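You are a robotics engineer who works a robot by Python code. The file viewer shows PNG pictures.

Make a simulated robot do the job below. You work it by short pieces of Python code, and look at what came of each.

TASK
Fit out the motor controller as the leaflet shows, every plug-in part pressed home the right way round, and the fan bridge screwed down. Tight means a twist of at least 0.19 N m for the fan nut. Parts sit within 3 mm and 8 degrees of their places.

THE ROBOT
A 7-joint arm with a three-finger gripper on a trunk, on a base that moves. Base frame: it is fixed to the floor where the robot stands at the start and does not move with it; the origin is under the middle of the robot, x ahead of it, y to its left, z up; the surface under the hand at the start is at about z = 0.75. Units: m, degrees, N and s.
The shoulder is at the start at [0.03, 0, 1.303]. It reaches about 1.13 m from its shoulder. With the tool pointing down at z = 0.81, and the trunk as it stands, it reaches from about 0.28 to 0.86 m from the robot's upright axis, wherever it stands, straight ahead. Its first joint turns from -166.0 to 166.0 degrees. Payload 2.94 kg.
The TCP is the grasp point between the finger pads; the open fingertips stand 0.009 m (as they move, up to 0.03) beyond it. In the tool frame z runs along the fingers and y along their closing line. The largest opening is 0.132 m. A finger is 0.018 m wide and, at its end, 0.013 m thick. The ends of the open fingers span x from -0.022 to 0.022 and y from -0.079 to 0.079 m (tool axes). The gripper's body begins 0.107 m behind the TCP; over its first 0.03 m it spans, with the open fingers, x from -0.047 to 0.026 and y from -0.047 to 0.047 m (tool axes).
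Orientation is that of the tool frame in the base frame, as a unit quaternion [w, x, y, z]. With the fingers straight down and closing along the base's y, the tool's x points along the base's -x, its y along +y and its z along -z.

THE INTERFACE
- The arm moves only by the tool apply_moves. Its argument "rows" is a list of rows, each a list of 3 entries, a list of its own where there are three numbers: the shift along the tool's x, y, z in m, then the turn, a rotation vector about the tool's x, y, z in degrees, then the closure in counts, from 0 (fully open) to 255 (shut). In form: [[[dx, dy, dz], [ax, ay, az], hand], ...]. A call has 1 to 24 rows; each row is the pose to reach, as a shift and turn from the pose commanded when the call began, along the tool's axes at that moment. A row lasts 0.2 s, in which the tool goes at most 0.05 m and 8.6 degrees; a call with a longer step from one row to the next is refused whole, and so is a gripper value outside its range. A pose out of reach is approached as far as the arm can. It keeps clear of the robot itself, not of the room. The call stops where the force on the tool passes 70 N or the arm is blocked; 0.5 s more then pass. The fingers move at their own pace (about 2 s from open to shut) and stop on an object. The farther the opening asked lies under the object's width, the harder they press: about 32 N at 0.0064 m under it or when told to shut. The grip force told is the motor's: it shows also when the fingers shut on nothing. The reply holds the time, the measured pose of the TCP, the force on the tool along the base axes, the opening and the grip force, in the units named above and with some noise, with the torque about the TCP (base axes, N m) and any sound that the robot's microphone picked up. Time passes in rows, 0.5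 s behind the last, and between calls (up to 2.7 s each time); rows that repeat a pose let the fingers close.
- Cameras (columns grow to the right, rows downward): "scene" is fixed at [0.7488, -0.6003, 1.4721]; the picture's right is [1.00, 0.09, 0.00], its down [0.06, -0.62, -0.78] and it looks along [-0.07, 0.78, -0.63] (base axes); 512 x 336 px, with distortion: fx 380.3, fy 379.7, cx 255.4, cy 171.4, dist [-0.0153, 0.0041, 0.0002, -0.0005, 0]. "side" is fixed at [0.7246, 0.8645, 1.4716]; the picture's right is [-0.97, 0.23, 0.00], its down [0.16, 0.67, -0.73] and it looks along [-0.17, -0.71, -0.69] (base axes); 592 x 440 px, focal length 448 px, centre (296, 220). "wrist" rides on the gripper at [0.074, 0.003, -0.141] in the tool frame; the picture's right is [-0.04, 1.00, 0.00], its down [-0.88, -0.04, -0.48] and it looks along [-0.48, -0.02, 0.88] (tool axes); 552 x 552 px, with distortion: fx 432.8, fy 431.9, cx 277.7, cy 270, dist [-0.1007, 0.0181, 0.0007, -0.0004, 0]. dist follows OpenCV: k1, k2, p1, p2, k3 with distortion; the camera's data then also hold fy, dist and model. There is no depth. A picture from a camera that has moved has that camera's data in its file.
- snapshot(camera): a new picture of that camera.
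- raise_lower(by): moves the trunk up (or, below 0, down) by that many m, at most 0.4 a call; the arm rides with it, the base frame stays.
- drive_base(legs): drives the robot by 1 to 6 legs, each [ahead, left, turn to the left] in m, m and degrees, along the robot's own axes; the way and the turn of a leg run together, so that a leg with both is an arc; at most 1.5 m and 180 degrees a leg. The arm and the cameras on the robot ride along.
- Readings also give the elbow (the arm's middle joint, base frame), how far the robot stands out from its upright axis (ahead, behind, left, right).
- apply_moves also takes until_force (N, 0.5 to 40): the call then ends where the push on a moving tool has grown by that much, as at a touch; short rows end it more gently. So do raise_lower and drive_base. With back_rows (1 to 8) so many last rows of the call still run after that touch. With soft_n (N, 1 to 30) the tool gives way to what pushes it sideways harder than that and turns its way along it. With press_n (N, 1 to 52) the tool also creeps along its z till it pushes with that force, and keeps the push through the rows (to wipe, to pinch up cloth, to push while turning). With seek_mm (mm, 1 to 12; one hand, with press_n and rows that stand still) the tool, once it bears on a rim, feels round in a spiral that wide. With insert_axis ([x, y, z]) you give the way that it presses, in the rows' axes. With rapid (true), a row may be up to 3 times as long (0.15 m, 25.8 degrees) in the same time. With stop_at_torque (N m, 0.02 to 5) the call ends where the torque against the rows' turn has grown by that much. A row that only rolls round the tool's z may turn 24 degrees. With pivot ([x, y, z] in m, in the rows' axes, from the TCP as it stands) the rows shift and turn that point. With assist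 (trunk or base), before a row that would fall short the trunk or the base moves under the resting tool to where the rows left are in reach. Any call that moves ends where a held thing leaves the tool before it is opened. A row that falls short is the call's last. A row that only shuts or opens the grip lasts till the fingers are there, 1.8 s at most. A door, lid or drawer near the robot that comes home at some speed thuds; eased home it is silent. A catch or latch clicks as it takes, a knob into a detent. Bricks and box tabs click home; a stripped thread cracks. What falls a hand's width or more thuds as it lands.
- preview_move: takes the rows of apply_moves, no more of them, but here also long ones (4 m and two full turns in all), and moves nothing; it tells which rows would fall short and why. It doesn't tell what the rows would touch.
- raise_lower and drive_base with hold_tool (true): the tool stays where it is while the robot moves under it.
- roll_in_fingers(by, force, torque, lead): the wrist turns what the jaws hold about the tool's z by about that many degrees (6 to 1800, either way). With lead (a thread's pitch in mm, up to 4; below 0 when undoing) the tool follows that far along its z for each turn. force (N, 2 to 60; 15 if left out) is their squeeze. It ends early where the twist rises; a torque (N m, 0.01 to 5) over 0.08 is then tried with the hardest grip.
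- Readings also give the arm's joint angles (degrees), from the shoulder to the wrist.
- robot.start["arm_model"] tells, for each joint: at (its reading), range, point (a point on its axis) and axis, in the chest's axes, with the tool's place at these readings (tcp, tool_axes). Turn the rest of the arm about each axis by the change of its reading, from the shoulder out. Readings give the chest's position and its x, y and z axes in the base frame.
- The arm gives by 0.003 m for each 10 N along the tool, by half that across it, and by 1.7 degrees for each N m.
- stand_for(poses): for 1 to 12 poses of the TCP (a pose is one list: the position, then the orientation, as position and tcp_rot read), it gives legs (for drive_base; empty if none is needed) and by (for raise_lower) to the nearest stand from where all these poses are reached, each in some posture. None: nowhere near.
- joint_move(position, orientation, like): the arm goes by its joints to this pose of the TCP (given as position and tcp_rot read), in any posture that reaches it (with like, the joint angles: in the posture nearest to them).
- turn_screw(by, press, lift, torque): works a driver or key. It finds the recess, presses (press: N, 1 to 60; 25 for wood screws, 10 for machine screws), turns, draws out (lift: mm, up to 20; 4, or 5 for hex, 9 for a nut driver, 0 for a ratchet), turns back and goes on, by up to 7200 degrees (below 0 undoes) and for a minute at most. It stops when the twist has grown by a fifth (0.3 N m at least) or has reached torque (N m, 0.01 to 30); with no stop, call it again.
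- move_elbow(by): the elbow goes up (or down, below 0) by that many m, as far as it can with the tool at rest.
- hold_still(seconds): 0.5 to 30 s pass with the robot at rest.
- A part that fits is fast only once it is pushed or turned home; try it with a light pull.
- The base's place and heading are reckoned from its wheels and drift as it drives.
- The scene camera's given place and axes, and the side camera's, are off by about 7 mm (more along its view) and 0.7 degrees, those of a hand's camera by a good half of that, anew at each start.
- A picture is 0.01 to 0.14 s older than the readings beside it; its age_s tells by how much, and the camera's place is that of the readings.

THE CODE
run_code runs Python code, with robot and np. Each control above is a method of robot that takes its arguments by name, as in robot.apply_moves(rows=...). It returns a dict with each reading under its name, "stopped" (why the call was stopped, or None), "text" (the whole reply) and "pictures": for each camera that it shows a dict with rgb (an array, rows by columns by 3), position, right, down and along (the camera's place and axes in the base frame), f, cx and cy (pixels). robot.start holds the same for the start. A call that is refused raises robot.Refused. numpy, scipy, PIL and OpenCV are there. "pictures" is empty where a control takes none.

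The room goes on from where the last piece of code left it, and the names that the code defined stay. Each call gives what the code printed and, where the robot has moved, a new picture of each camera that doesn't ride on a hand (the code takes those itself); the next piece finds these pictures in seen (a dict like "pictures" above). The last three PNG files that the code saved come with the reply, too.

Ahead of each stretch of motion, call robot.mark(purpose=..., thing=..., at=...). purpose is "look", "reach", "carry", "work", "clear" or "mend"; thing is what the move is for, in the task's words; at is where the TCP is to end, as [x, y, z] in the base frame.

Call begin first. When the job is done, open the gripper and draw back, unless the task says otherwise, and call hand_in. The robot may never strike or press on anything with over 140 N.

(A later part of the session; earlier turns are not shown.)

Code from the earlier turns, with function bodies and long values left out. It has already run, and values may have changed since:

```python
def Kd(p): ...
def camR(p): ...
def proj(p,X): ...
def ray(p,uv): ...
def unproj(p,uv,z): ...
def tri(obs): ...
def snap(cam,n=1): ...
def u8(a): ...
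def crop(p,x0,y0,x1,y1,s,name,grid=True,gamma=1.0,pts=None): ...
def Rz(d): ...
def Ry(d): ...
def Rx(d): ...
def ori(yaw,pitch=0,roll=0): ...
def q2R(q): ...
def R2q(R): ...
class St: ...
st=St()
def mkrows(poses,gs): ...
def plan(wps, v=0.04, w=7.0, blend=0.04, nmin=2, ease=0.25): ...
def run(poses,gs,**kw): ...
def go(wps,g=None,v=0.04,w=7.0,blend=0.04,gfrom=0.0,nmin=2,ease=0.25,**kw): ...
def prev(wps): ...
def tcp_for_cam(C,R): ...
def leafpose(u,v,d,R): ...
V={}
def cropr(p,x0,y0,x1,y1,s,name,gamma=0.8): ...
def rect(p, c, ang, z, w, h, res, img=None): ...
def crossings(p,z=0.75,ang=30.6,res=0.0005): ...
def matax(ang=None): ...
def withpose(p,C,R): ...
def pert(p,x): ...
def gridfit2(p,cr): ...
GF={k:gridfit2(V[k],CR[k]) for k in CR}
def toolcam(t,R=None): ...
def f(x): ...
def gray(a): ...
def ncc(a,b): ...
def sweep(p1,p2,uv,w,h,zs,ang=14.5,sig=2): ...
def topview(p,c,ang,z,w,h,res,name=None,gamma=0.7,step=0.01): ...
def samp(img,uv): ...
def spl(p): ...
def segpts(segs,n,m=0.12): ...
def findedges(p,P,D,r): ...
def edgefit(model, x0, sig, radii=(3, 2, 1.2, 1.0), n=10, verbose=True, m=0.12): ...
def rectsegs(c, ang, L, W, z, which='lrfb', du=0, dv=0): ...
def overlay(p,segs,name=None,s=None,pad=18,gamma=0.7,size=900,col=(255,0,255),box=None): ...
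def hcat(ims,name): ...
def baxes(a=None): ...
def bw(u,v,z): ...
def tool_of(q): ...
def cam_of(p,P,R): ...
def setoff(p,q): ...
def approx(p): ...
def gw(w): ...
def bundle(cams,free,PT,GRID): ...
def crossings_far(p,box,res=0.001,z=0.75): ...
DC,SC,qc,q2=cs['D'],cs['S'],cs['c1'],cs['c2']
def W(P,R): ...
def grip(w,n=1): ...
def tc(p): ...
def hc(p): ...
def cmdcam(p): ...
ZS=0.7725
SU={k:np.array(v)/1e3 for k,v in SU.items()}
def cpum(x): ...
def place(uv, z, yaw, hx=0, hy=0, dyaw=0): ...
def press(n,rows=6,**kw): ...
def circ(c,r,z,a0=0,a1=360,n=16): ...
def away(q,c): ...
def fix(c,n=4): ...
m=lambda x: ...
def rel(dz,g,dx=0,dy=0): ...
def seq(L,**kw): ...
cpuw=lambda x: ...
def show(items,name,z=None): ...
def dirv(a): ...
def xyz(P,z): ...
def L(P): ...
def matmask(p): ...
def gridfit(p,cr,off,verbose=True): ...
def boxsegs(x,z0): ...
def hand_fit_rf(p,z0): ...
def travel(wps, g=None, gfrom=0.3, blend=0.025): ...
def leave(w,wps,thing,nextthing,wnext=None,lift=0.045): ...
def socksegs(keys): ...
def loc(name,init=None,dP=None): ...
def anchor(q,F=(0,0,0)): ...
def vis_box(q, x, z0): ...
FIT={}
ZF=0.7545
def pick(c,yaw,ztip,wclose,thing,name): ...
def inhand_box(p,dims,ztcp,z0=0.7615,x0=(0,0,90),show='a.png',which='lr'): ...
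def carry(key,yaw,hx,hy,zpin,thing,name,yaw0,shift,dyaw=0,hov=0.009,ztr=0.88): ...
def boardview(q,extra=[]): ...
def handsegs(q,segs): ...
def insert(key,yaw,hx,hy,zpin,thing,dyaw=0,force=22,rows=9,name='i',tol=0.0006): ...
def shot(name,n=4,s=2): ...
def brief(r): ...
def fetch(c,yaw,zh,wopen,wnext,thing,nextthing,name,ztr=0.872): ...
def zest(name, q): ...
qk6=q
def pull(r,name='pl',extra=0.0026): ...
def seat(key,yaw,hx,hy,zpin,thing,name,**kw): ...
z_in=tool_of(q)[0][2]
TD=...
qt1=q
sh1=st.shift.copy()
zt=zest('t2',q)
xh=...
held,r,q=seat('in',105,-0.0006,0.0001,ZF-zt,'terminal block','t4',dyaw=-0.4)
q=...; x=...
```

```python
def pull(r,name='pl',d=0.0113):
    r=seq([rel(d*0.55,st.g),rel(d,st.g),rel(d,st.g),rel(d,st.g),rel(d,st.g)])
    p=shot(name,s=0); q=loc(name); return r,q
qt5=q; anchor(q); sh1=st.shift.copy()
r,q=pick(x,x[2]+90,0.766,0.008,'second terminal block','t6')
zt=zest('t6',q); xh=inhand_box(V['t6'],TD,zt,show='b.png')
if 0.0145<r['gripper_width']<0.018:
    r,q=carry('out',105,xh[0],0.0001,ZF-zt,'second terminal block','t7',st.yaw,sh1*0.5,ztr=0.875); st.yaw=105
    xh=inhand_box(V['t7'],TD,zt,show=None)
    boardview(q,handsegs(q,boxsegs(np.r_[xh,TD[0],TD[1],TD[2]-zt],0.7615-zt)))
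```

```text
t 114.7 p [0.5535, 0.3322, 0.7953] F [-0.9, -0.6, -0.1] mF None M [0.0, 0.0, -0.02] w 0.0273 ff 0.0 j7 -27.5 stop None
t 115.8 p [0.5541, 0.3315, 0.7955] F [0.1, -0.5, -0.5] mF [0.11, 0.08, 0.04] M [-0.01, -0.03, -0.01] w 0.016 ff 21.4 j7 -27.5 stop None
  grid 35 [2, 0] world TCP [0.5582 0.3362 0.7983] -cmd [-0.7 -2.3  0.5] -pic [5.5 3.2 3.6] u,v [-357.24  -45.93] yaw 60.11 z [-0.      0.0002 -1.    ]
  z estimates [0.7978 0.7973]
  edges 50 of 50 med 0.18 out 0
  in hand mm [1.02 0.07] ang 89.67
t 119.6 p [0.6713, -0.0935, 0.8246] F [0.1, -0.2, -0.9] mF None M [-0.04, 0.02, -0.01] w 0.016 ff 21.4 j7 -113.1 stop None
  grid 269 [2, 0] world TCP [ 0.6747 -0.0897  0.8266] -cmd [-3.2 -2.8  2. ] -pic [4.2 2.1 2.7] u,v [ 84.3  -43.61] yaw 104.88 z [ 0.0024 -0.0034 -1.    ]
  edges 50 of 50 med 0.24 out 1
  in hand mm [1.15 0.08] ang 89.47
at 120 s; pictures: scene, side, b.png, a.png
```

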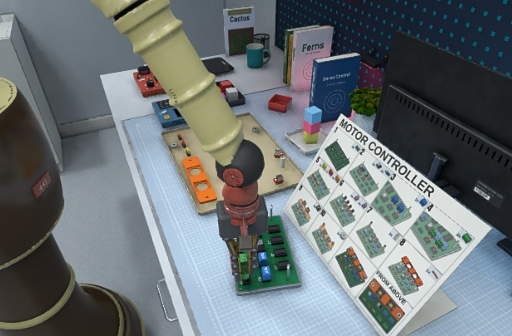

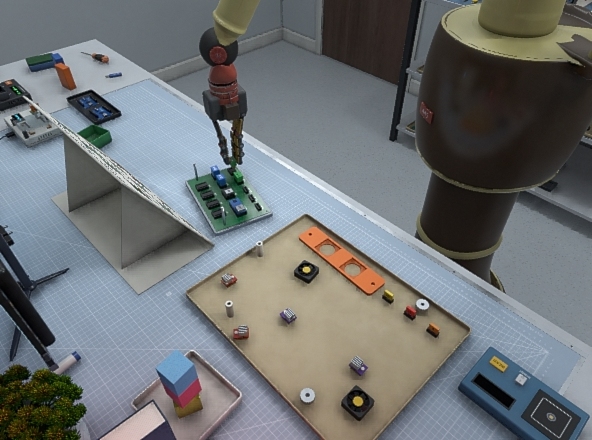

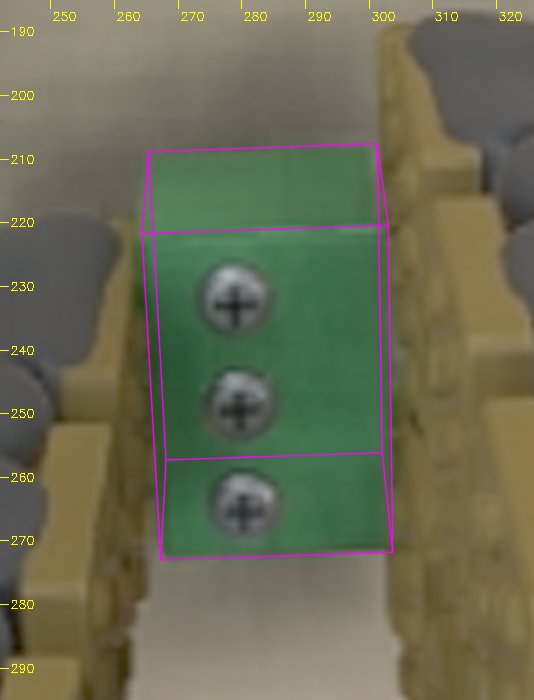

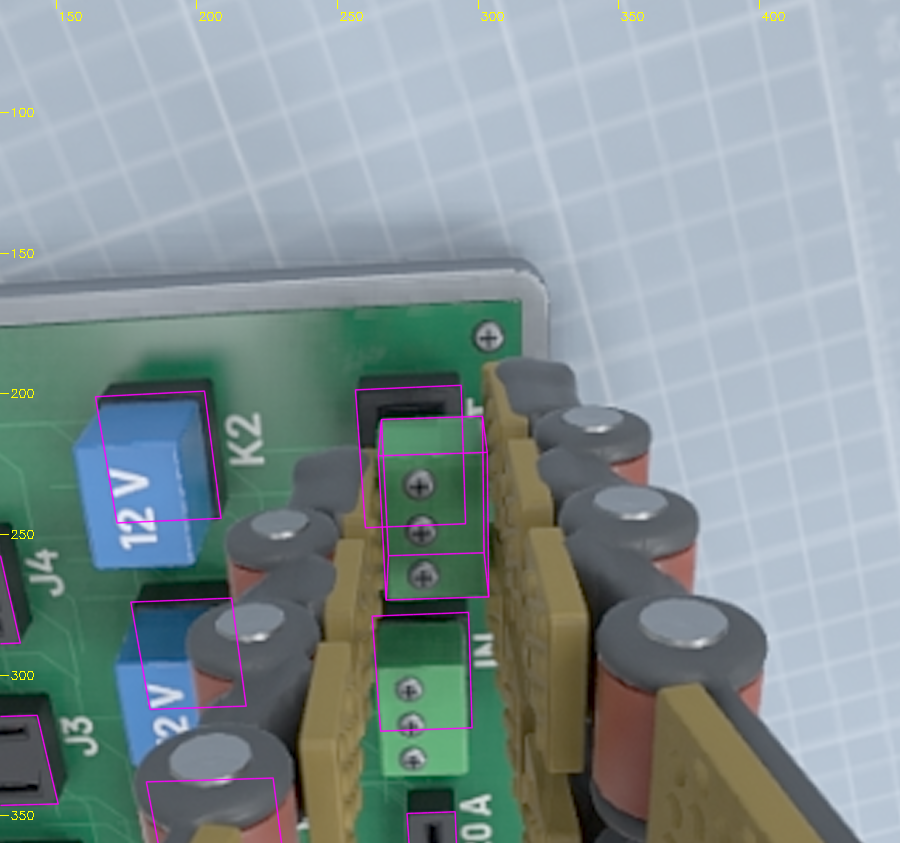

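```python
anchor(q)
held,r,q=seat('out',105,0.0011,0.0001,ZF-zt,'second terminal block','t8',dyaw=-0.2)
boardview(q)
def vis_top(q,x): return rectsegs(x[:2],*x[2:6])
xf=edgefit(lambda x:[(qq,vis_top(qq,x)) for qq in (qk6,qt1,DC)],[0.4339,0.3866,30,0.019,0.006,0.777],[.003,.003,5,.002,.002,.003],radii=(3,2,1.5,1,1)); print(xf)
hcat([overlay(qq,boxsegs(xf,0.7615),size=500,pad=12) for qq in (qk6,qt1,DC)],'b.png')
if held:
    q=fetch(xf,120.5,0.822,0.024,0.016,'second terminal block','20 A fuse','f1')
```

```text
t 121.2 p [0.6753, -0.0909, 0.8138] F [1.3, -2.6, 1.5] mF None M [-0.1, -0.02, 0.05] w 0.016 ff 21.0 j7 -114.2 stop None
  grid 249 [2, 0] world TCP [ 0.6787 -0.087   0.8169] -cmd [0.7 0.  0.2] -pic [3.2 2.1 2.7] u,v [ 82.69 -39.03] yaw 105.36 z [ 0.0006  0.0053 -1.    ]
  pin error mm [0.76 0.23]
t 123.2 p [0.6752, -0.0912, 0.8072] F [-9.2, -3.5, 24.1] mF [-6.22, -2.41, 16.72] M [-0.1, 0.31, -0.03] w 0.016 ff 21.3 j7 -113.7 stop None
    heard: snap
  grid 226 [2, 0] world TCP [ 0.6784 -0.087   0.8097] -cmd [3.2 4.2 2.5] -pic [4.3 2.9 3.2] u,v [ 82.63 -39.33] yaw 105.36 z [-0.0069  0.0021 -1.    ]
  pin tips below socket top (if no slip): 5.8 mm
t 124.3 p [0.675, -0.0912, 0.8073] F [-0.3, -3.6, -3.8] mF [-1.49, -3.31, -2.32] M [-0.09, 0.06, -0.03] w 0.016 ff 20.8 j7 -113.8 stop None
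  grid 225 [2, 0] world TCP [ 0.6782 -0.087   0.8098] -cmd [ 3.   4.2 -8.7] -pic [3.7 2.7 1.7] u,v [ 82.58 -39.5 ] yaw 105.36 z [-0.0033  0.002  -1.    ]
held True
  edges 109 of 120 med 0.27 out 4
[ 0.4343  0.386  30.2591  0.0179  0.0074  0.7771]
t 125.5 p [0.6742, -0.0896, 0.8061] F [0.8, -0.3, 0.1] mF [0.42, -0.97, -0.53] M [0.05, 0.0, -0.01] w 0.0231 ff 0.0 j7 -113.7 stop None
t 130.5 p [0.4319, 0.3835, 0.8205] F [-0.4, 0.9, 0.3] mF None M [0.03, 0.0, 0.02] w 0.0165 ff 0.1 j7 -76.3 stop None
  grid 158 [2, 0] world TCP [0.4385 0.3888 0.8226] -cmd [4.2 2.8 0.6] -pic [7.4 4.8 1.6] u,v [-439.   -147.92] yaw 120.14 z [ 0.0014  0.0003 -1.    ]
at 131 s; pictures: scene, side, a.png, b.png, w.png
```

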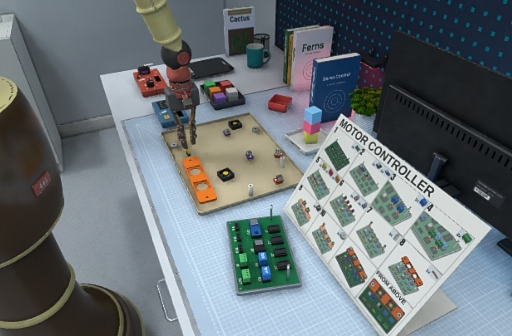

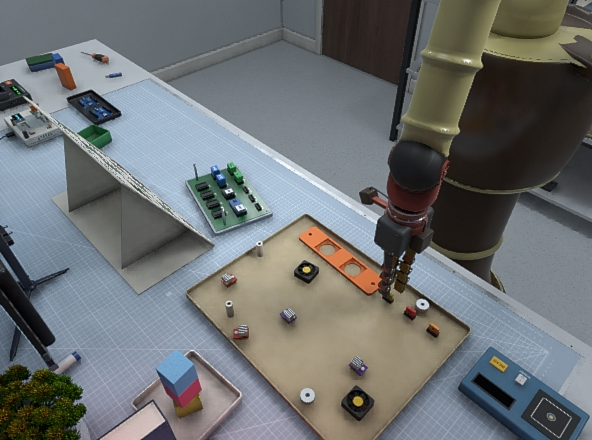

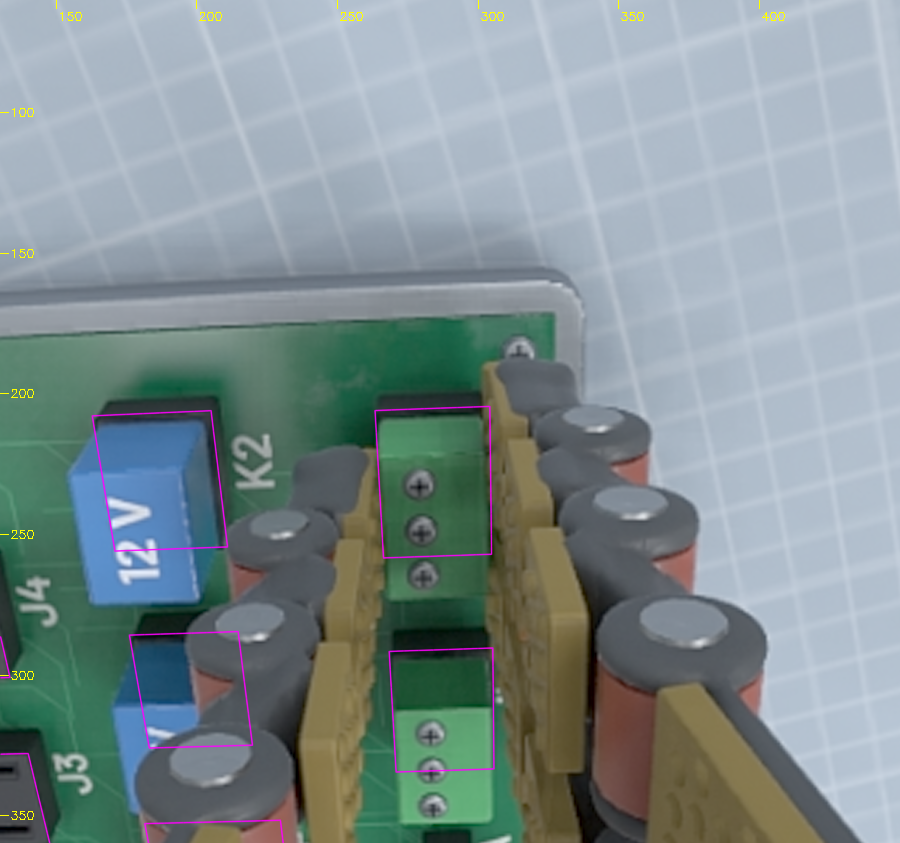

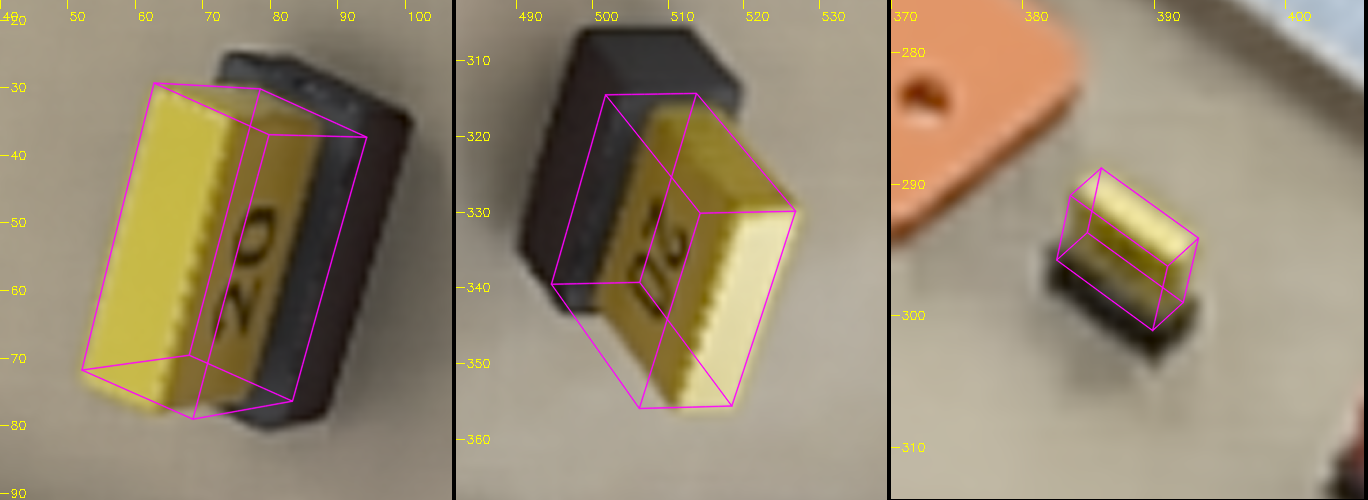

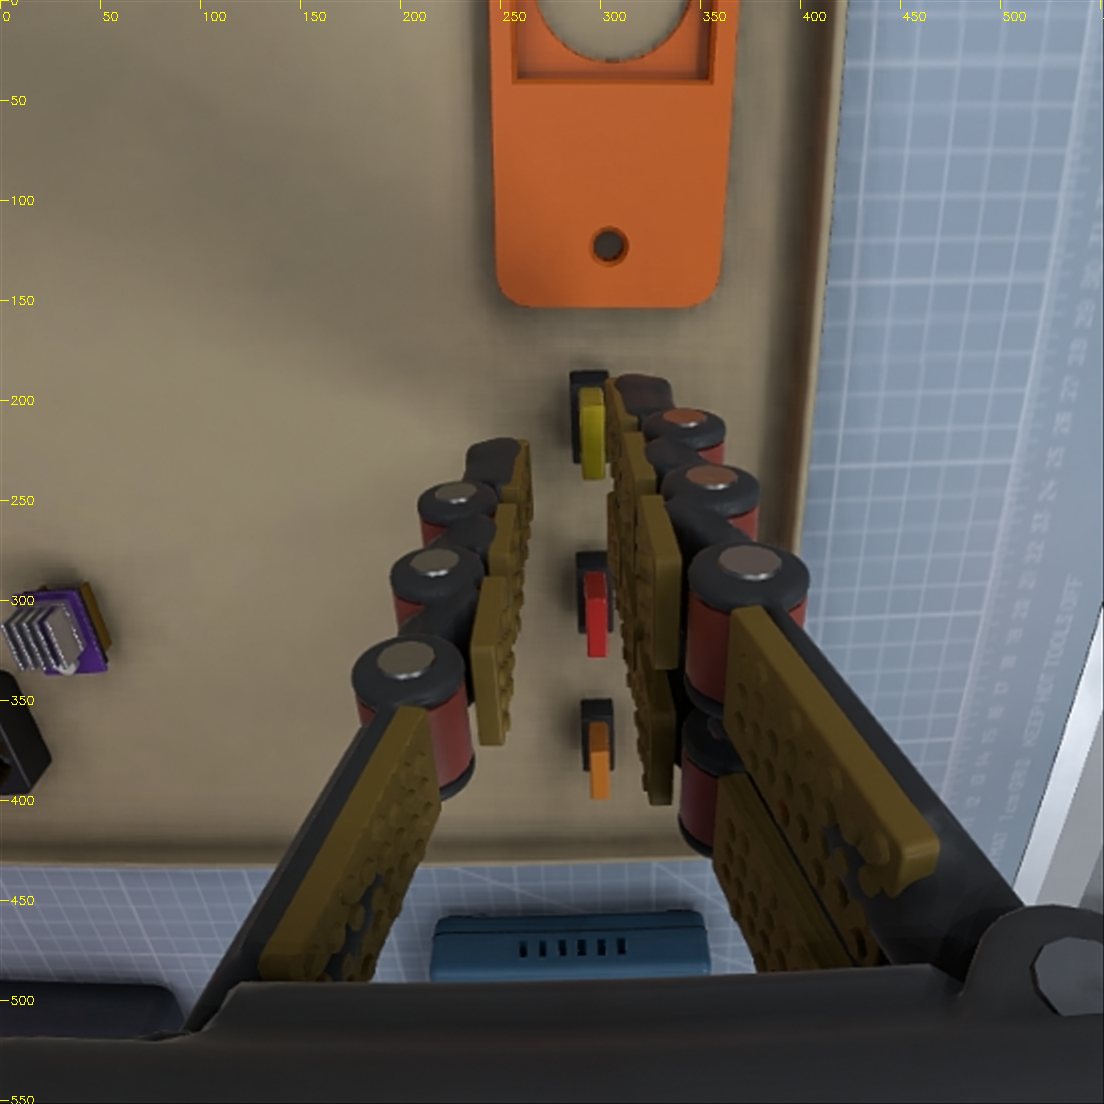

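```python
qf1=q
def silh(q,x,z0):
    T=rectsegs(x[:2],*x[2:6]); return T
c0=unproj(qf1,(296.5,221),0.777)[0]; print(c0)
def fm(x):
    X=np.r_[x[:3],x[3],x[4],x[5]]
    return [(qf1,rectsegs(X[:2],*X[2:6])),(DC,rectsegs(X[:2],*X[2:6],'f')),(DC,rectsegs(X[:2],*X[2:6],'b'))]
xf=edgefit(fm,[c0[0],c0[1],30.3,0.019,0.0052,0.777],[.002,.002,3,.001,.001,.002],radii=(1.5,1,1)); print(xf)
for uv in ((298.5,315),(300,388)):
    print(unproj(qf1,uv,xf[5]))
hcat([overlay(qq,boxsegs(xf,0.763),size=600,pad=14,gamma=0.6) for qq in (qf1,DC)]+[crop(qf1,270,265,325,410,5,None,gamma=0.6)],'b.png')
```

```text
[0.4338 0.3851 0.777 ]
  edges 60 of 60 med 0.10 out 0
[ 0.4336  0.3857 30.5429  0.0186  0.0057  0.7761]
[[0.4072 0.4313 0.7761]]
[[0.3815 0.476  0.7761]]
at 131 s; pictures: b.png
```

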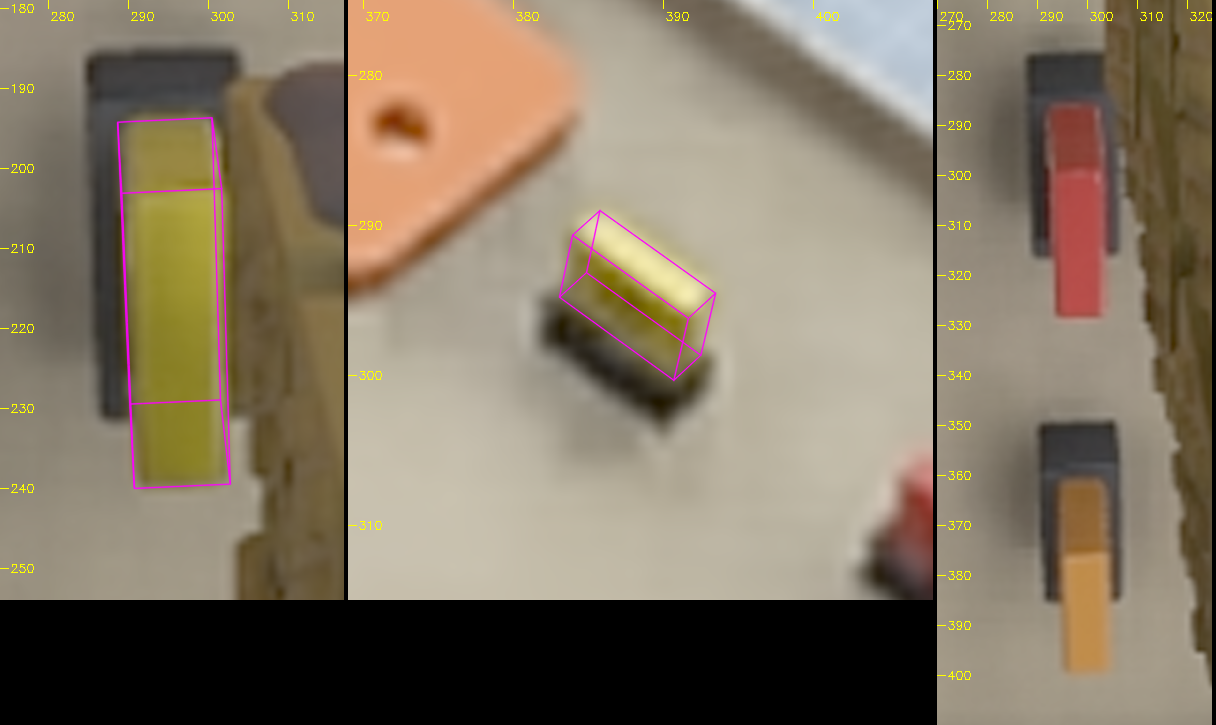

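```python
anchor(qf1); sh1=st.shift.copy()
FD=(0.0188,0.0055,0.7761)
r,q=pick(xf,120.4,0.7665,0,'20 A fuse','f2')
zt=zest('f2',q)
def inhand_fuse(p,zt,show='b.png'):
    q=hc(p); z1=FD[2]-zt; z0=0.763-zt
    x=edgefit(lambda x:[(q,rectsegs([x[0],0.0001],90,FD[0],0.004,z1,'lr')+rectsegs([x[0],0.0001],90,FD[0],0.004,z0,'l'))],[0],[.002],radii=(3,2,1,1),n=5); print('  in hand x mm',x*1e3)
    if show: overlay(q,boxsegs(np.r_[x[0],0.0001,90,FD[0],FD[1],z1],z0),show,size=700,pad=25,gamma=0.6)
    return x[0]
hx=inhand_fuse(V['f2'],zt)
robot.mark(purpose='carry',thing='20 A fuse',at=L(st.p+[0,0,0.015]))
r=go([(st.p+[0,0,0.015],st.R)],v=0.005,until_force=20)
shot('f3',s=0); hx=inhand_fuse(V['f3'],zt,'c.png')
```

```text
t 132.1 p [0.4279, 0.3796, 0.7954] F [0.1, 0.1, -0.3] mF None M [0.01, 0.02, -0.02] w 0.0165 ff 0.0 j7 -76.5 stop None
t 133.1 p [0.428, 0.3796, 0.7957] F [0.3, 0.3, -0.3] mF [-0.01, -0.18, -0.08] M [0.0, -0.01, 0.0] w 0.0057 ff 30.6 j7 -76.5 stop None
  grid 145 [2, 0] world TCP [0.4331 0.3857 0.7984] -cmd [-0.5 -0.1  0.1] -pic [6.9 4.8 0.8] u,v [-437.42 -153.9 ] yaw 120.64 z [-0.0003 -0.0023 -1.    ]
  z estimates [0.7983 0.8002 0.7984]
  edges 15 of 15 med 0.15 out 3
  in hand x mm [0.0189]
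t 134.4 p [0.4271, 0.3814, 0.8117] F [0.4, -0.1, 0.4] mF None M [0.04, -0.02, 0.01] w 0.0057 ff 30.8 j7 -76.5 stop None
  edges 14 of 15 med 0.14 out 2
  in hand x mm [-0.0069]
at 134 s; pictures: scene, side, b.png, c.png
```

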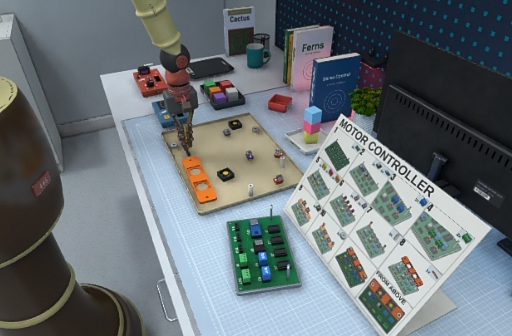

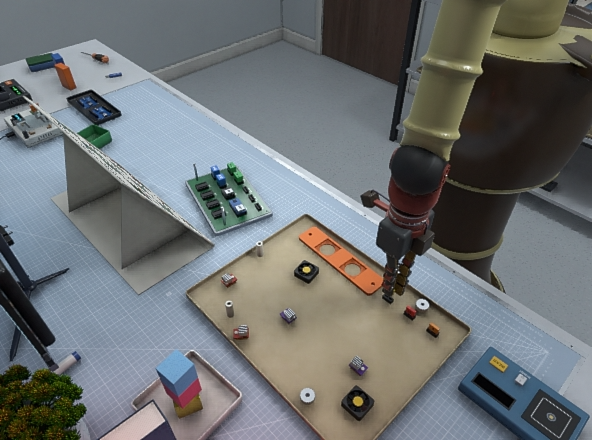

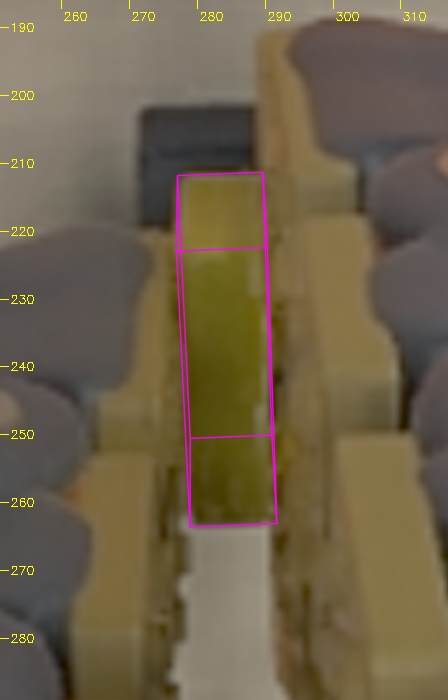

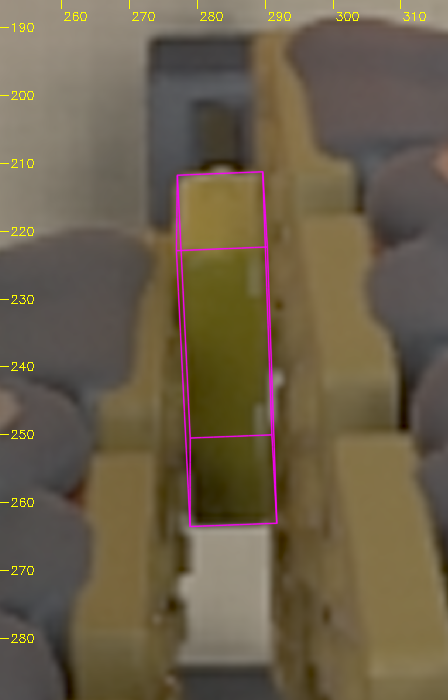

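```python
def carry(key,yaw,hx,hy,zpin,thing,name,yaw0,shift,dyaw=0,hov=0.009,ztr=0.88,lift=0.04):
    st.p=st.p-shift
    a=place(SU[key],ZS-zpin+hov,yaw,hx,hy,dyaw); P0=st.p.copy(); y1=yaw-dyaw
    robot.mark(purpose='carry',thing=thing,at=L(a[0]-[0,0,hov+0.006]))
    w=[(P0+[0,0,lift],st.R.copy())]
    for t,s in ((0.12,0.1),(0.5,0.5),(0.88,0.92)): w.append((xyz(P0+t*(a[0]-P0),ztr)-[0.02*(t==0.5),0,0],ori(yaw0+s*(y1-yaw0))))
    w+=[(a[0]+[0,0,0.025],a[1]),a]
    r=travel(w); st.yaw=y1; p=shot(name,s=0); q=loc(name,dP=np.array([0.004,0.0032,0.0022])); return r,q
zt=0.7984; zpin=0.756-zt
r,q=carry('f20',105,0,0.0001,zpin,'20 A fuse','f4',120.4,sh1*0.6,ztr=0.87,lift=0.02)
hx=inhand_fuse(V['f4'],zt,None)
boardview(q,handsegs(q,boxsegs(np.r_[hx,0,90,FD[0],FD[1],FD[2]-zt],0.763-zt)))
```

```text
t 138.0 p [0.6522, -0.0023, 0.8236] F [-0.3, 0.7, -0.7] mF None M [0.03, 0.0, -0.03] w 0.0057 ff 31.1 j7 -105.7 stop None
  grid 252 [2, 0] world TCP [0.656  0.0003 0.8256] -cmd [1.3 1.1 1.7] -pic [5.2 3.1 2.6] u,v [ -7.5  -38.39] yaw 105.19 z [-0.0023 -0.0001 -1.    ]
  edges 14 of 15 med 0.08 out 1
  in hand x mm [-0.0871]
at 138 s; pictures: scene, side, a.png
```

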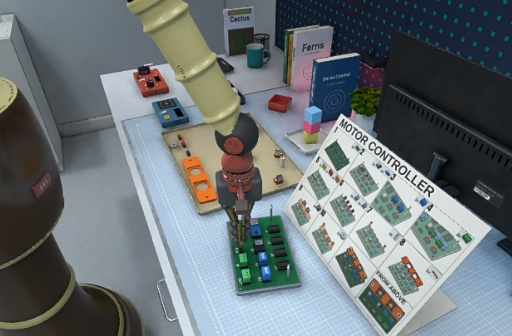

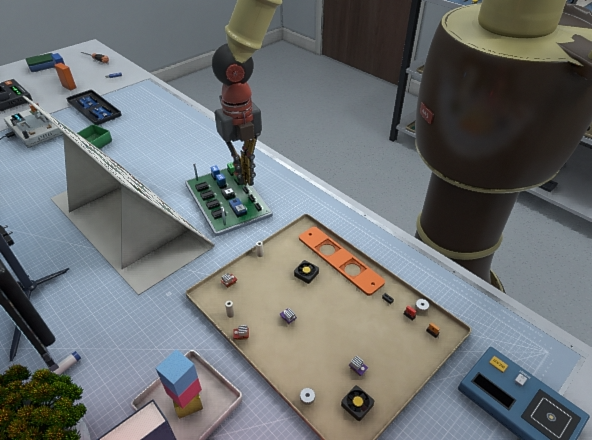

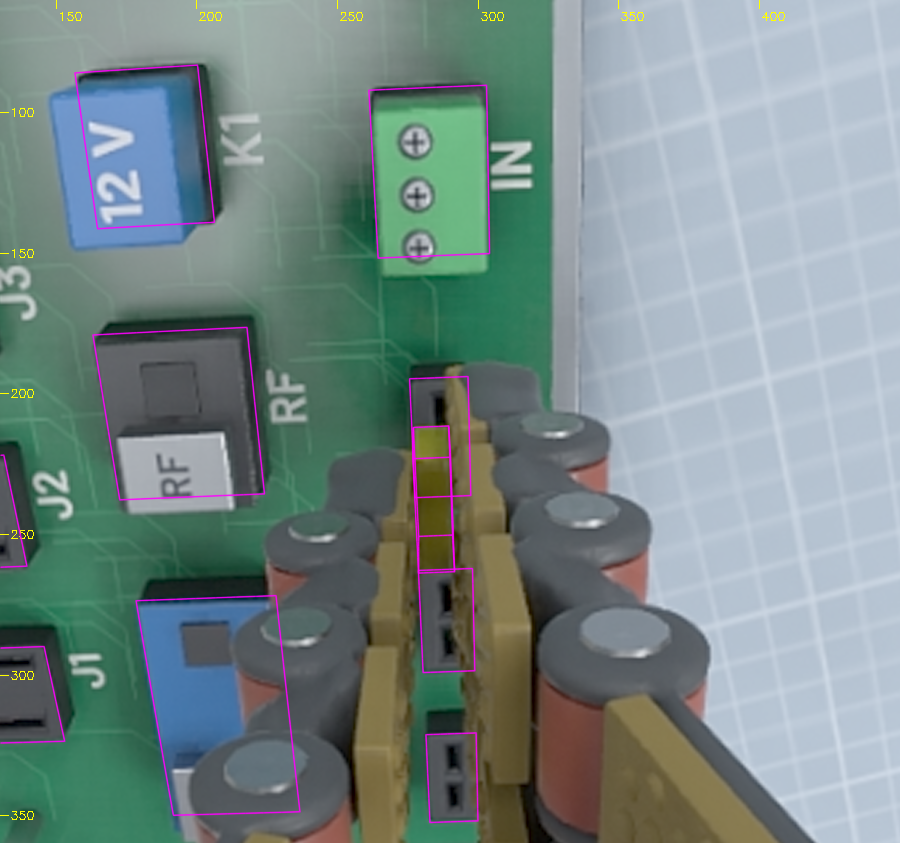

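```python
anchor(q)
held,r,q=seat('f20',105,0.0,0.0001,zpin-0.0004,'20 A fuse','f5')
boardview(q)
def fit_fuse(q,c):
    x=edgefit(lambda x:[(q,rectsegs(x[:2],x[2],*FD)+rectsegs(x[:2],x[2],FD[0],FD[1],0.763,'l'))],[c[0],c[1],210.4],[.002,.002,0.5],radii=(3,2,1,1)); print(x)
    overlay(q,boxsegs(np.r_[x,FD],0.763),'b.png',size=600,pad=40); return x
if held:
    q=fetch((0.4072,0.4313),120.4,0.822,0.014,0.014,'20 A fuse','10 A fuse','f6')
    xf=fit_fuse(q,(0.4072,0.4313))
```

```text
t 139.1 p [0.6521, -0.0037, 0.8144] F [0.5, 0.0, 0.1] mF None M [-0.01, -0.05, 0.01] w 0.0057 ff 30.6 j7 -105.8 stop None
  grid 237 [2, 0] world TCP [ 0.6556 -0.0004  0.8168] -cmd [0.9 0.3 0.3] -pic [4.5 2.7 2. ] u,v [ -6.88 -38.96] yaw 105.20 z [-0.0019 -0.0001 -1.    ]
  pin error mm [0.81 0.32]
t 141.1 p [0.6515, -0.0042, 0.8063] F [-9.4, 1.0, 21.9] mF [-5.42, 0.18, 15.51] M [-0.02, 0.29, 0.0] w 0.0057 ff 30.6 j7 -105.8 stop None
    heard: snap
  grid 224 [2, 0] world TCP [ 0.6551 -0.0007  0.8081] -cmd [3.6 3.5 1.8] -pic [3.5 2.9 1.6] u,v [ -6.76 -39.5 ] yaw 105.20 z [-0.0078 -0.0003 -1.    ]
  pin tips below socket top (if no slip): 7.2 mm
t 142.2 p [0.6512, -0.0043, 0.8066] F [0.1, 0.5, -4.8] mF [-0.46, 0.35, -3.56] M [0.01, -0.03, 0.03] w 0.0057 ff 30.5 j7 -105.9 stop None
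  grid 223 [2, 0] world TCP [ 0.6548 -0.0007  0.8084] -cmd [ 3.3  3.5 -9.2] -pic [3.2 2.8 2.2] u,v [ -6.79 -39.78] yaw 105.21 z [-0.002   0.0001 -1.    ]
held True
t 143.8 p [0.6517, -0.005, 0.8069] F [0.2, -0.1, -0.6] mF [-0.21, 0.66, -0.41] M [-0.01, -0.05, -0.01] w 0.0141 ff 0.0 j7 -105.9 stop None
t 147.9 p [0.4045, 0.4296, 0.8197] F [-0.3, -0.3, 0.2] mF None M [-0.03, -0.01, 0.03] w 0.0141 ff 0.1 j7 -70.8 stop None
  grid 185 [2, 0] world TCP [0.4107 0.4343 0.8211] -cmd [ 3.5  3.  -0.9] -pic [6.5 5.4 2.2] u,v [-490.19 -162.99] yaw 120.34 z [ 0.0041 -0.0013 -1.    ]
  edges 49 of 50 med 0.27 out 0
[  0.4078   0.4308 210.7445]
at 148 s; pictures: scene, side, a.png, w.png, b.png
```

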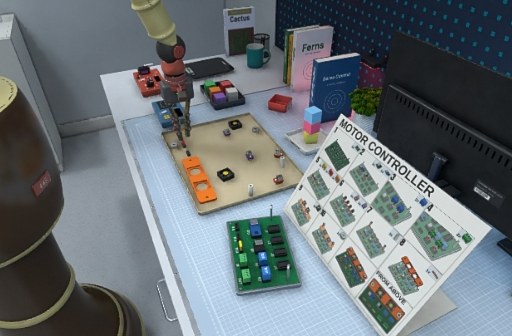

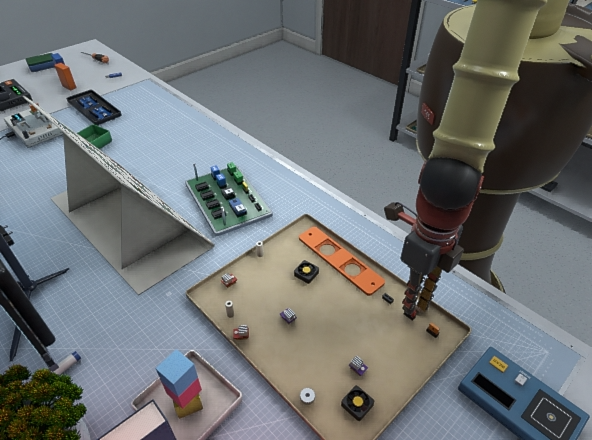

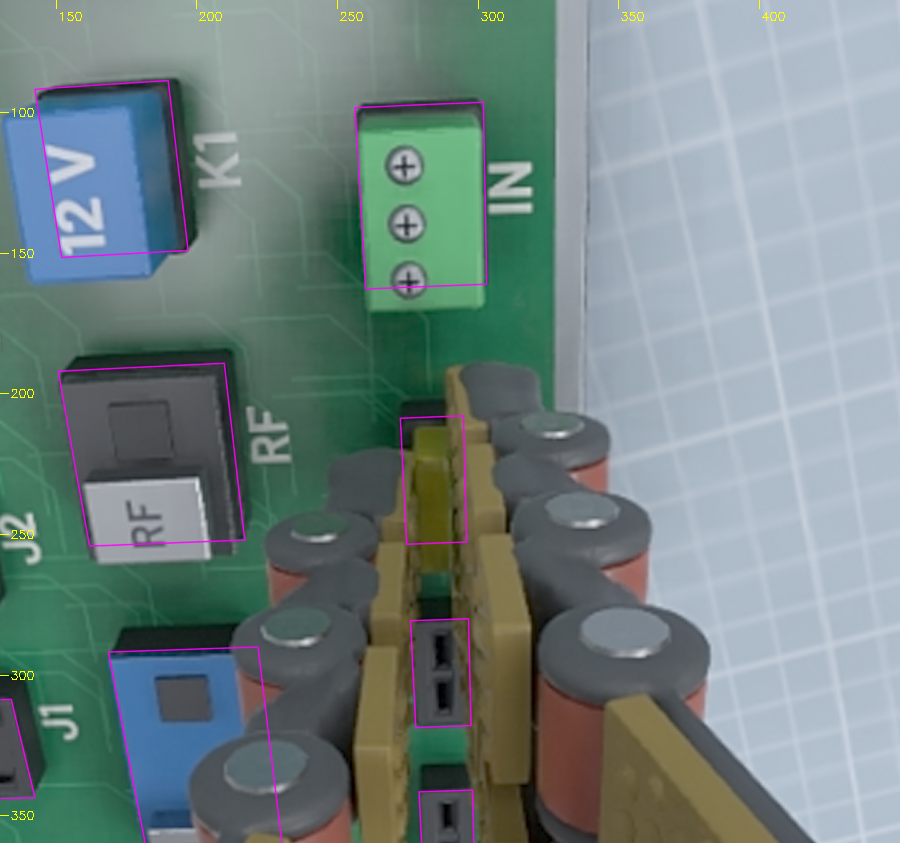

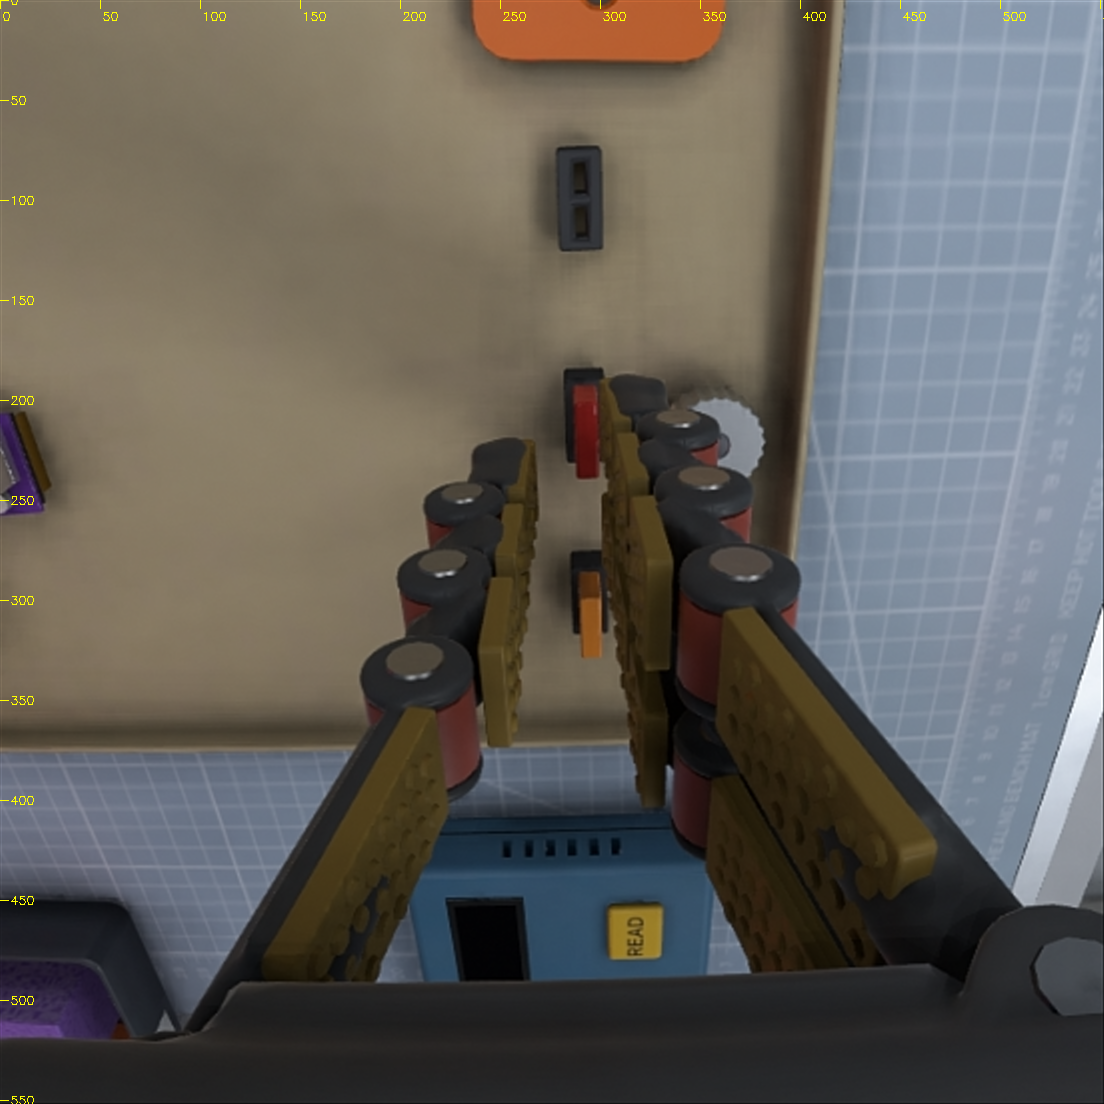

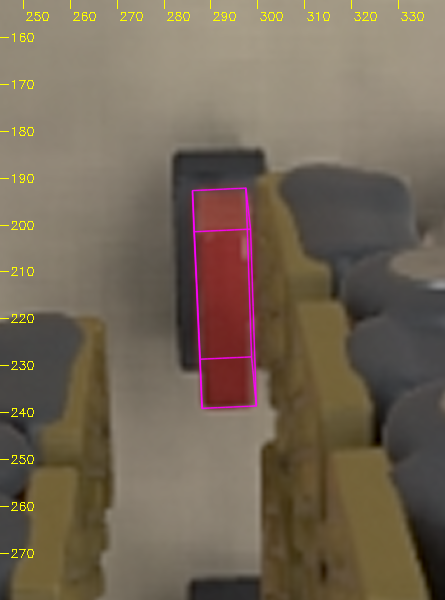

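```python
qf6=q; anchor(q); sh1=st.shift.copy()
r,q=pick(xf,120.4,0.769,0,'10 A fuse','f7')
zt=tool_of(q)[0][2] if len(GF['f7'][1])>100 else zest('f7',q); zpin=0.756-zt
hx=inhand_fuse(V['f7'],zt)
if 0.005<r['gripper_width']<0.0065:
    r,q=carry('f10',105,hx,0.0001,zpin,'10 A fuse','f8',120.4,sh1*0.7,ztr=0.87,lift=0.045)
    hx=inhand_fuse(V['f8'],zt,None)
    boardview(q,handsegs(q,boxsegs(np.r_[hx,0,90,FD[0],FD[1],FD[2]-zt],0.763-zt)))
```

```text
t 149.2 p [0.4019, 0.4256, 0.7982] F [0.8, 0.0, 0.4] mF None M [0.04, 0.0, 0.01] w 0.0141 ff 0.1 j7 -70.9 stop None
t 150.4 p [0.4017, 0.4254, 0.7985] F [0.8, -0.6, -0.1] mF [-0.01, 0.0, -0.13] M [0.03, 0.01, -0.03] w 0.0054 ff 31.4 j7 -70.9 stop None
  grid 167 [2, 0] world TCP [0.4086 0.4309 0.8014] -cmd [0.8 0.1 0.6] -pic [4.9 4.6 2. ] u,v [-487.43 -165.89] yaw 120.33 z [ 0.0023 -0.0041 -1.    ]
  edges 15 of 15 med 0.06 out 0
  in hand x mm [0.5573]
t 154.2 p [0.6401, 0.0289, 0.8243] F [0.0, -0.4, -0.4] mF None M [-0.04, 0.02, 0.03] w 0.0054 ff 30.7 j7 -102.7 stop None
  grid 288 [2, 0] world TCP [0.6449 0.0335 0.8274] -cmd [-0.6 -0.2  0.4] -pic [5.4 4.  2.8] u,v [-42.4  -40.51] yaw 104.91 z [-0.0033  0.0015 -1.    ]
  edges 15 of 15 med 0.15 out 0
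  in hand x mm [0.5353]
at 154 s; pictures: scene, side, b.png, a.png
```

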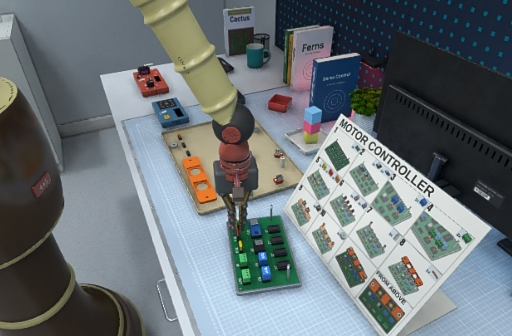

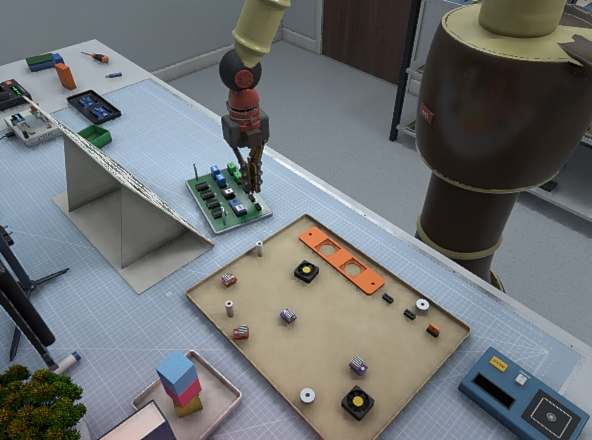

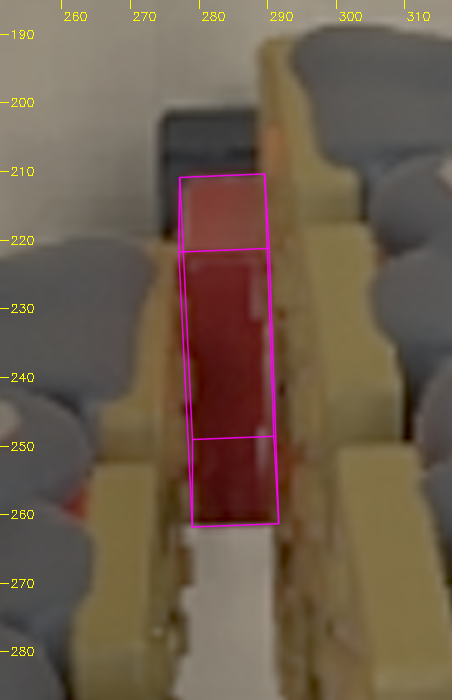

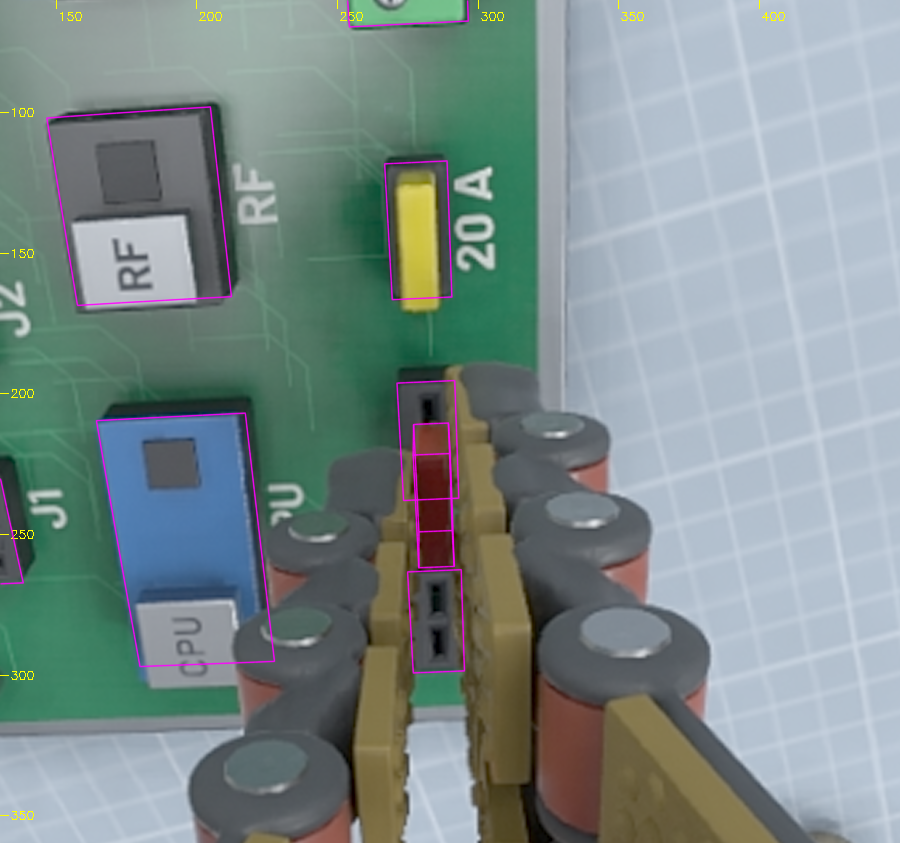

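```python
anchor(q)
held,r,q=seat('f10',105,hx,0.0001,zpin-0.0004,'10 A fuse','f9')
boardview(q)
if held:
    st.p=st.p+[0.003,0.0025,0]
    q=fetch((0.3820,0.4756),120.4,0.820,0.014,0.015,'10 A fuse','5 A fuse','f10')
    xf=fit_fuse(q,(0.3820,0.4756))
```

```text
t 155.1 p [0.6416, 0.0296, 0.8167] F [-0.8, 0.0, 0.1] mF None M [-0.01, 0.02, 0.03] w 0.0054 ff 30.7 j7 -102.6 stop None
  grid 276 [2, 0] world TCP [0.6454 0.0341 0.819 ] -cmd [-0.1  0.4 -0.5] -pic [4.6 3.7 1.8] u,v [-42.85 -39.91] yaw 104.91 z [ 0.0054  0.0018 -1.    ]
  pin error mm [0.14 0.45]
t 157.1 p [0.6421, 0.0304, 0.8067] F [-7.3, -2.0, 21.6] mF [-4.95, -0.5, 15.64] M [-0.03, 0.29, 0.02] w 0.0054 ff 30.7 j7 -102.4 stop None
    heard: snap
  grid 266 [2, 0] world TCP [0.6463 0.0336 0.8108] -cmd [4.2 3.2 4.1] -pic [3.5 3.7 1.9] u,v [-42.14 -39.17] yaw 104.94 z [-0.0015 -0.0001 -1.    ]
  pin tips below socket top (if no slip): 7.6 mm
t 158.2 p [0.6416, 0.0302, 0.8071] F [2.2, 1.2, -6.6] mF [1.15, 0.77, -4.63] M [0.05, -0.05, 0.01] w 0.0054 ff 30.6 j7 -103.0 stop None
  grid 271 [2, 0] world TCP [0.6457 0.0333 0.8111] -cmd [ 3.6  2.9 -6.9] -pic [4.9 2.3 2.7] u,v [-42.08 -39.78] yaw 104.97 z [ 0.0058  0.003  -1.    ]
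held True
t 160.4 p [0.6419, 0.0293, 0.8101] F [-0.7, 0.7, 0.8] mF [-0.29, 0.75, -0.2] M [0.01, -0.02, -0.04] w 0.014 ff 0.1 j7 -102.9 stop None
t 164.3 p [0.3744, 0.47, 0.8174] F [-0.3, 0.3, -0.1] mF None M [0.0, -0.03, 0.03] w 0.0147 ff 0.0 j7 -65.8 stop None
  grid 192 [2, 0] world TCP [0.3813 0.4745 0.8187] -cmd [-0.7 -1.1 -1.3] -pic [7.3 4.8 1.1] u,v [-536.61 -180.95] yaw 120.15 z [ 0.0007 -0.0052 -1.    ]
  edges 49 of 50 med 0.14 out 0
[  0.3818   0.4759 210.1109]
at 164 s; pictures: scene, side, a.png, w.png, b.png
```

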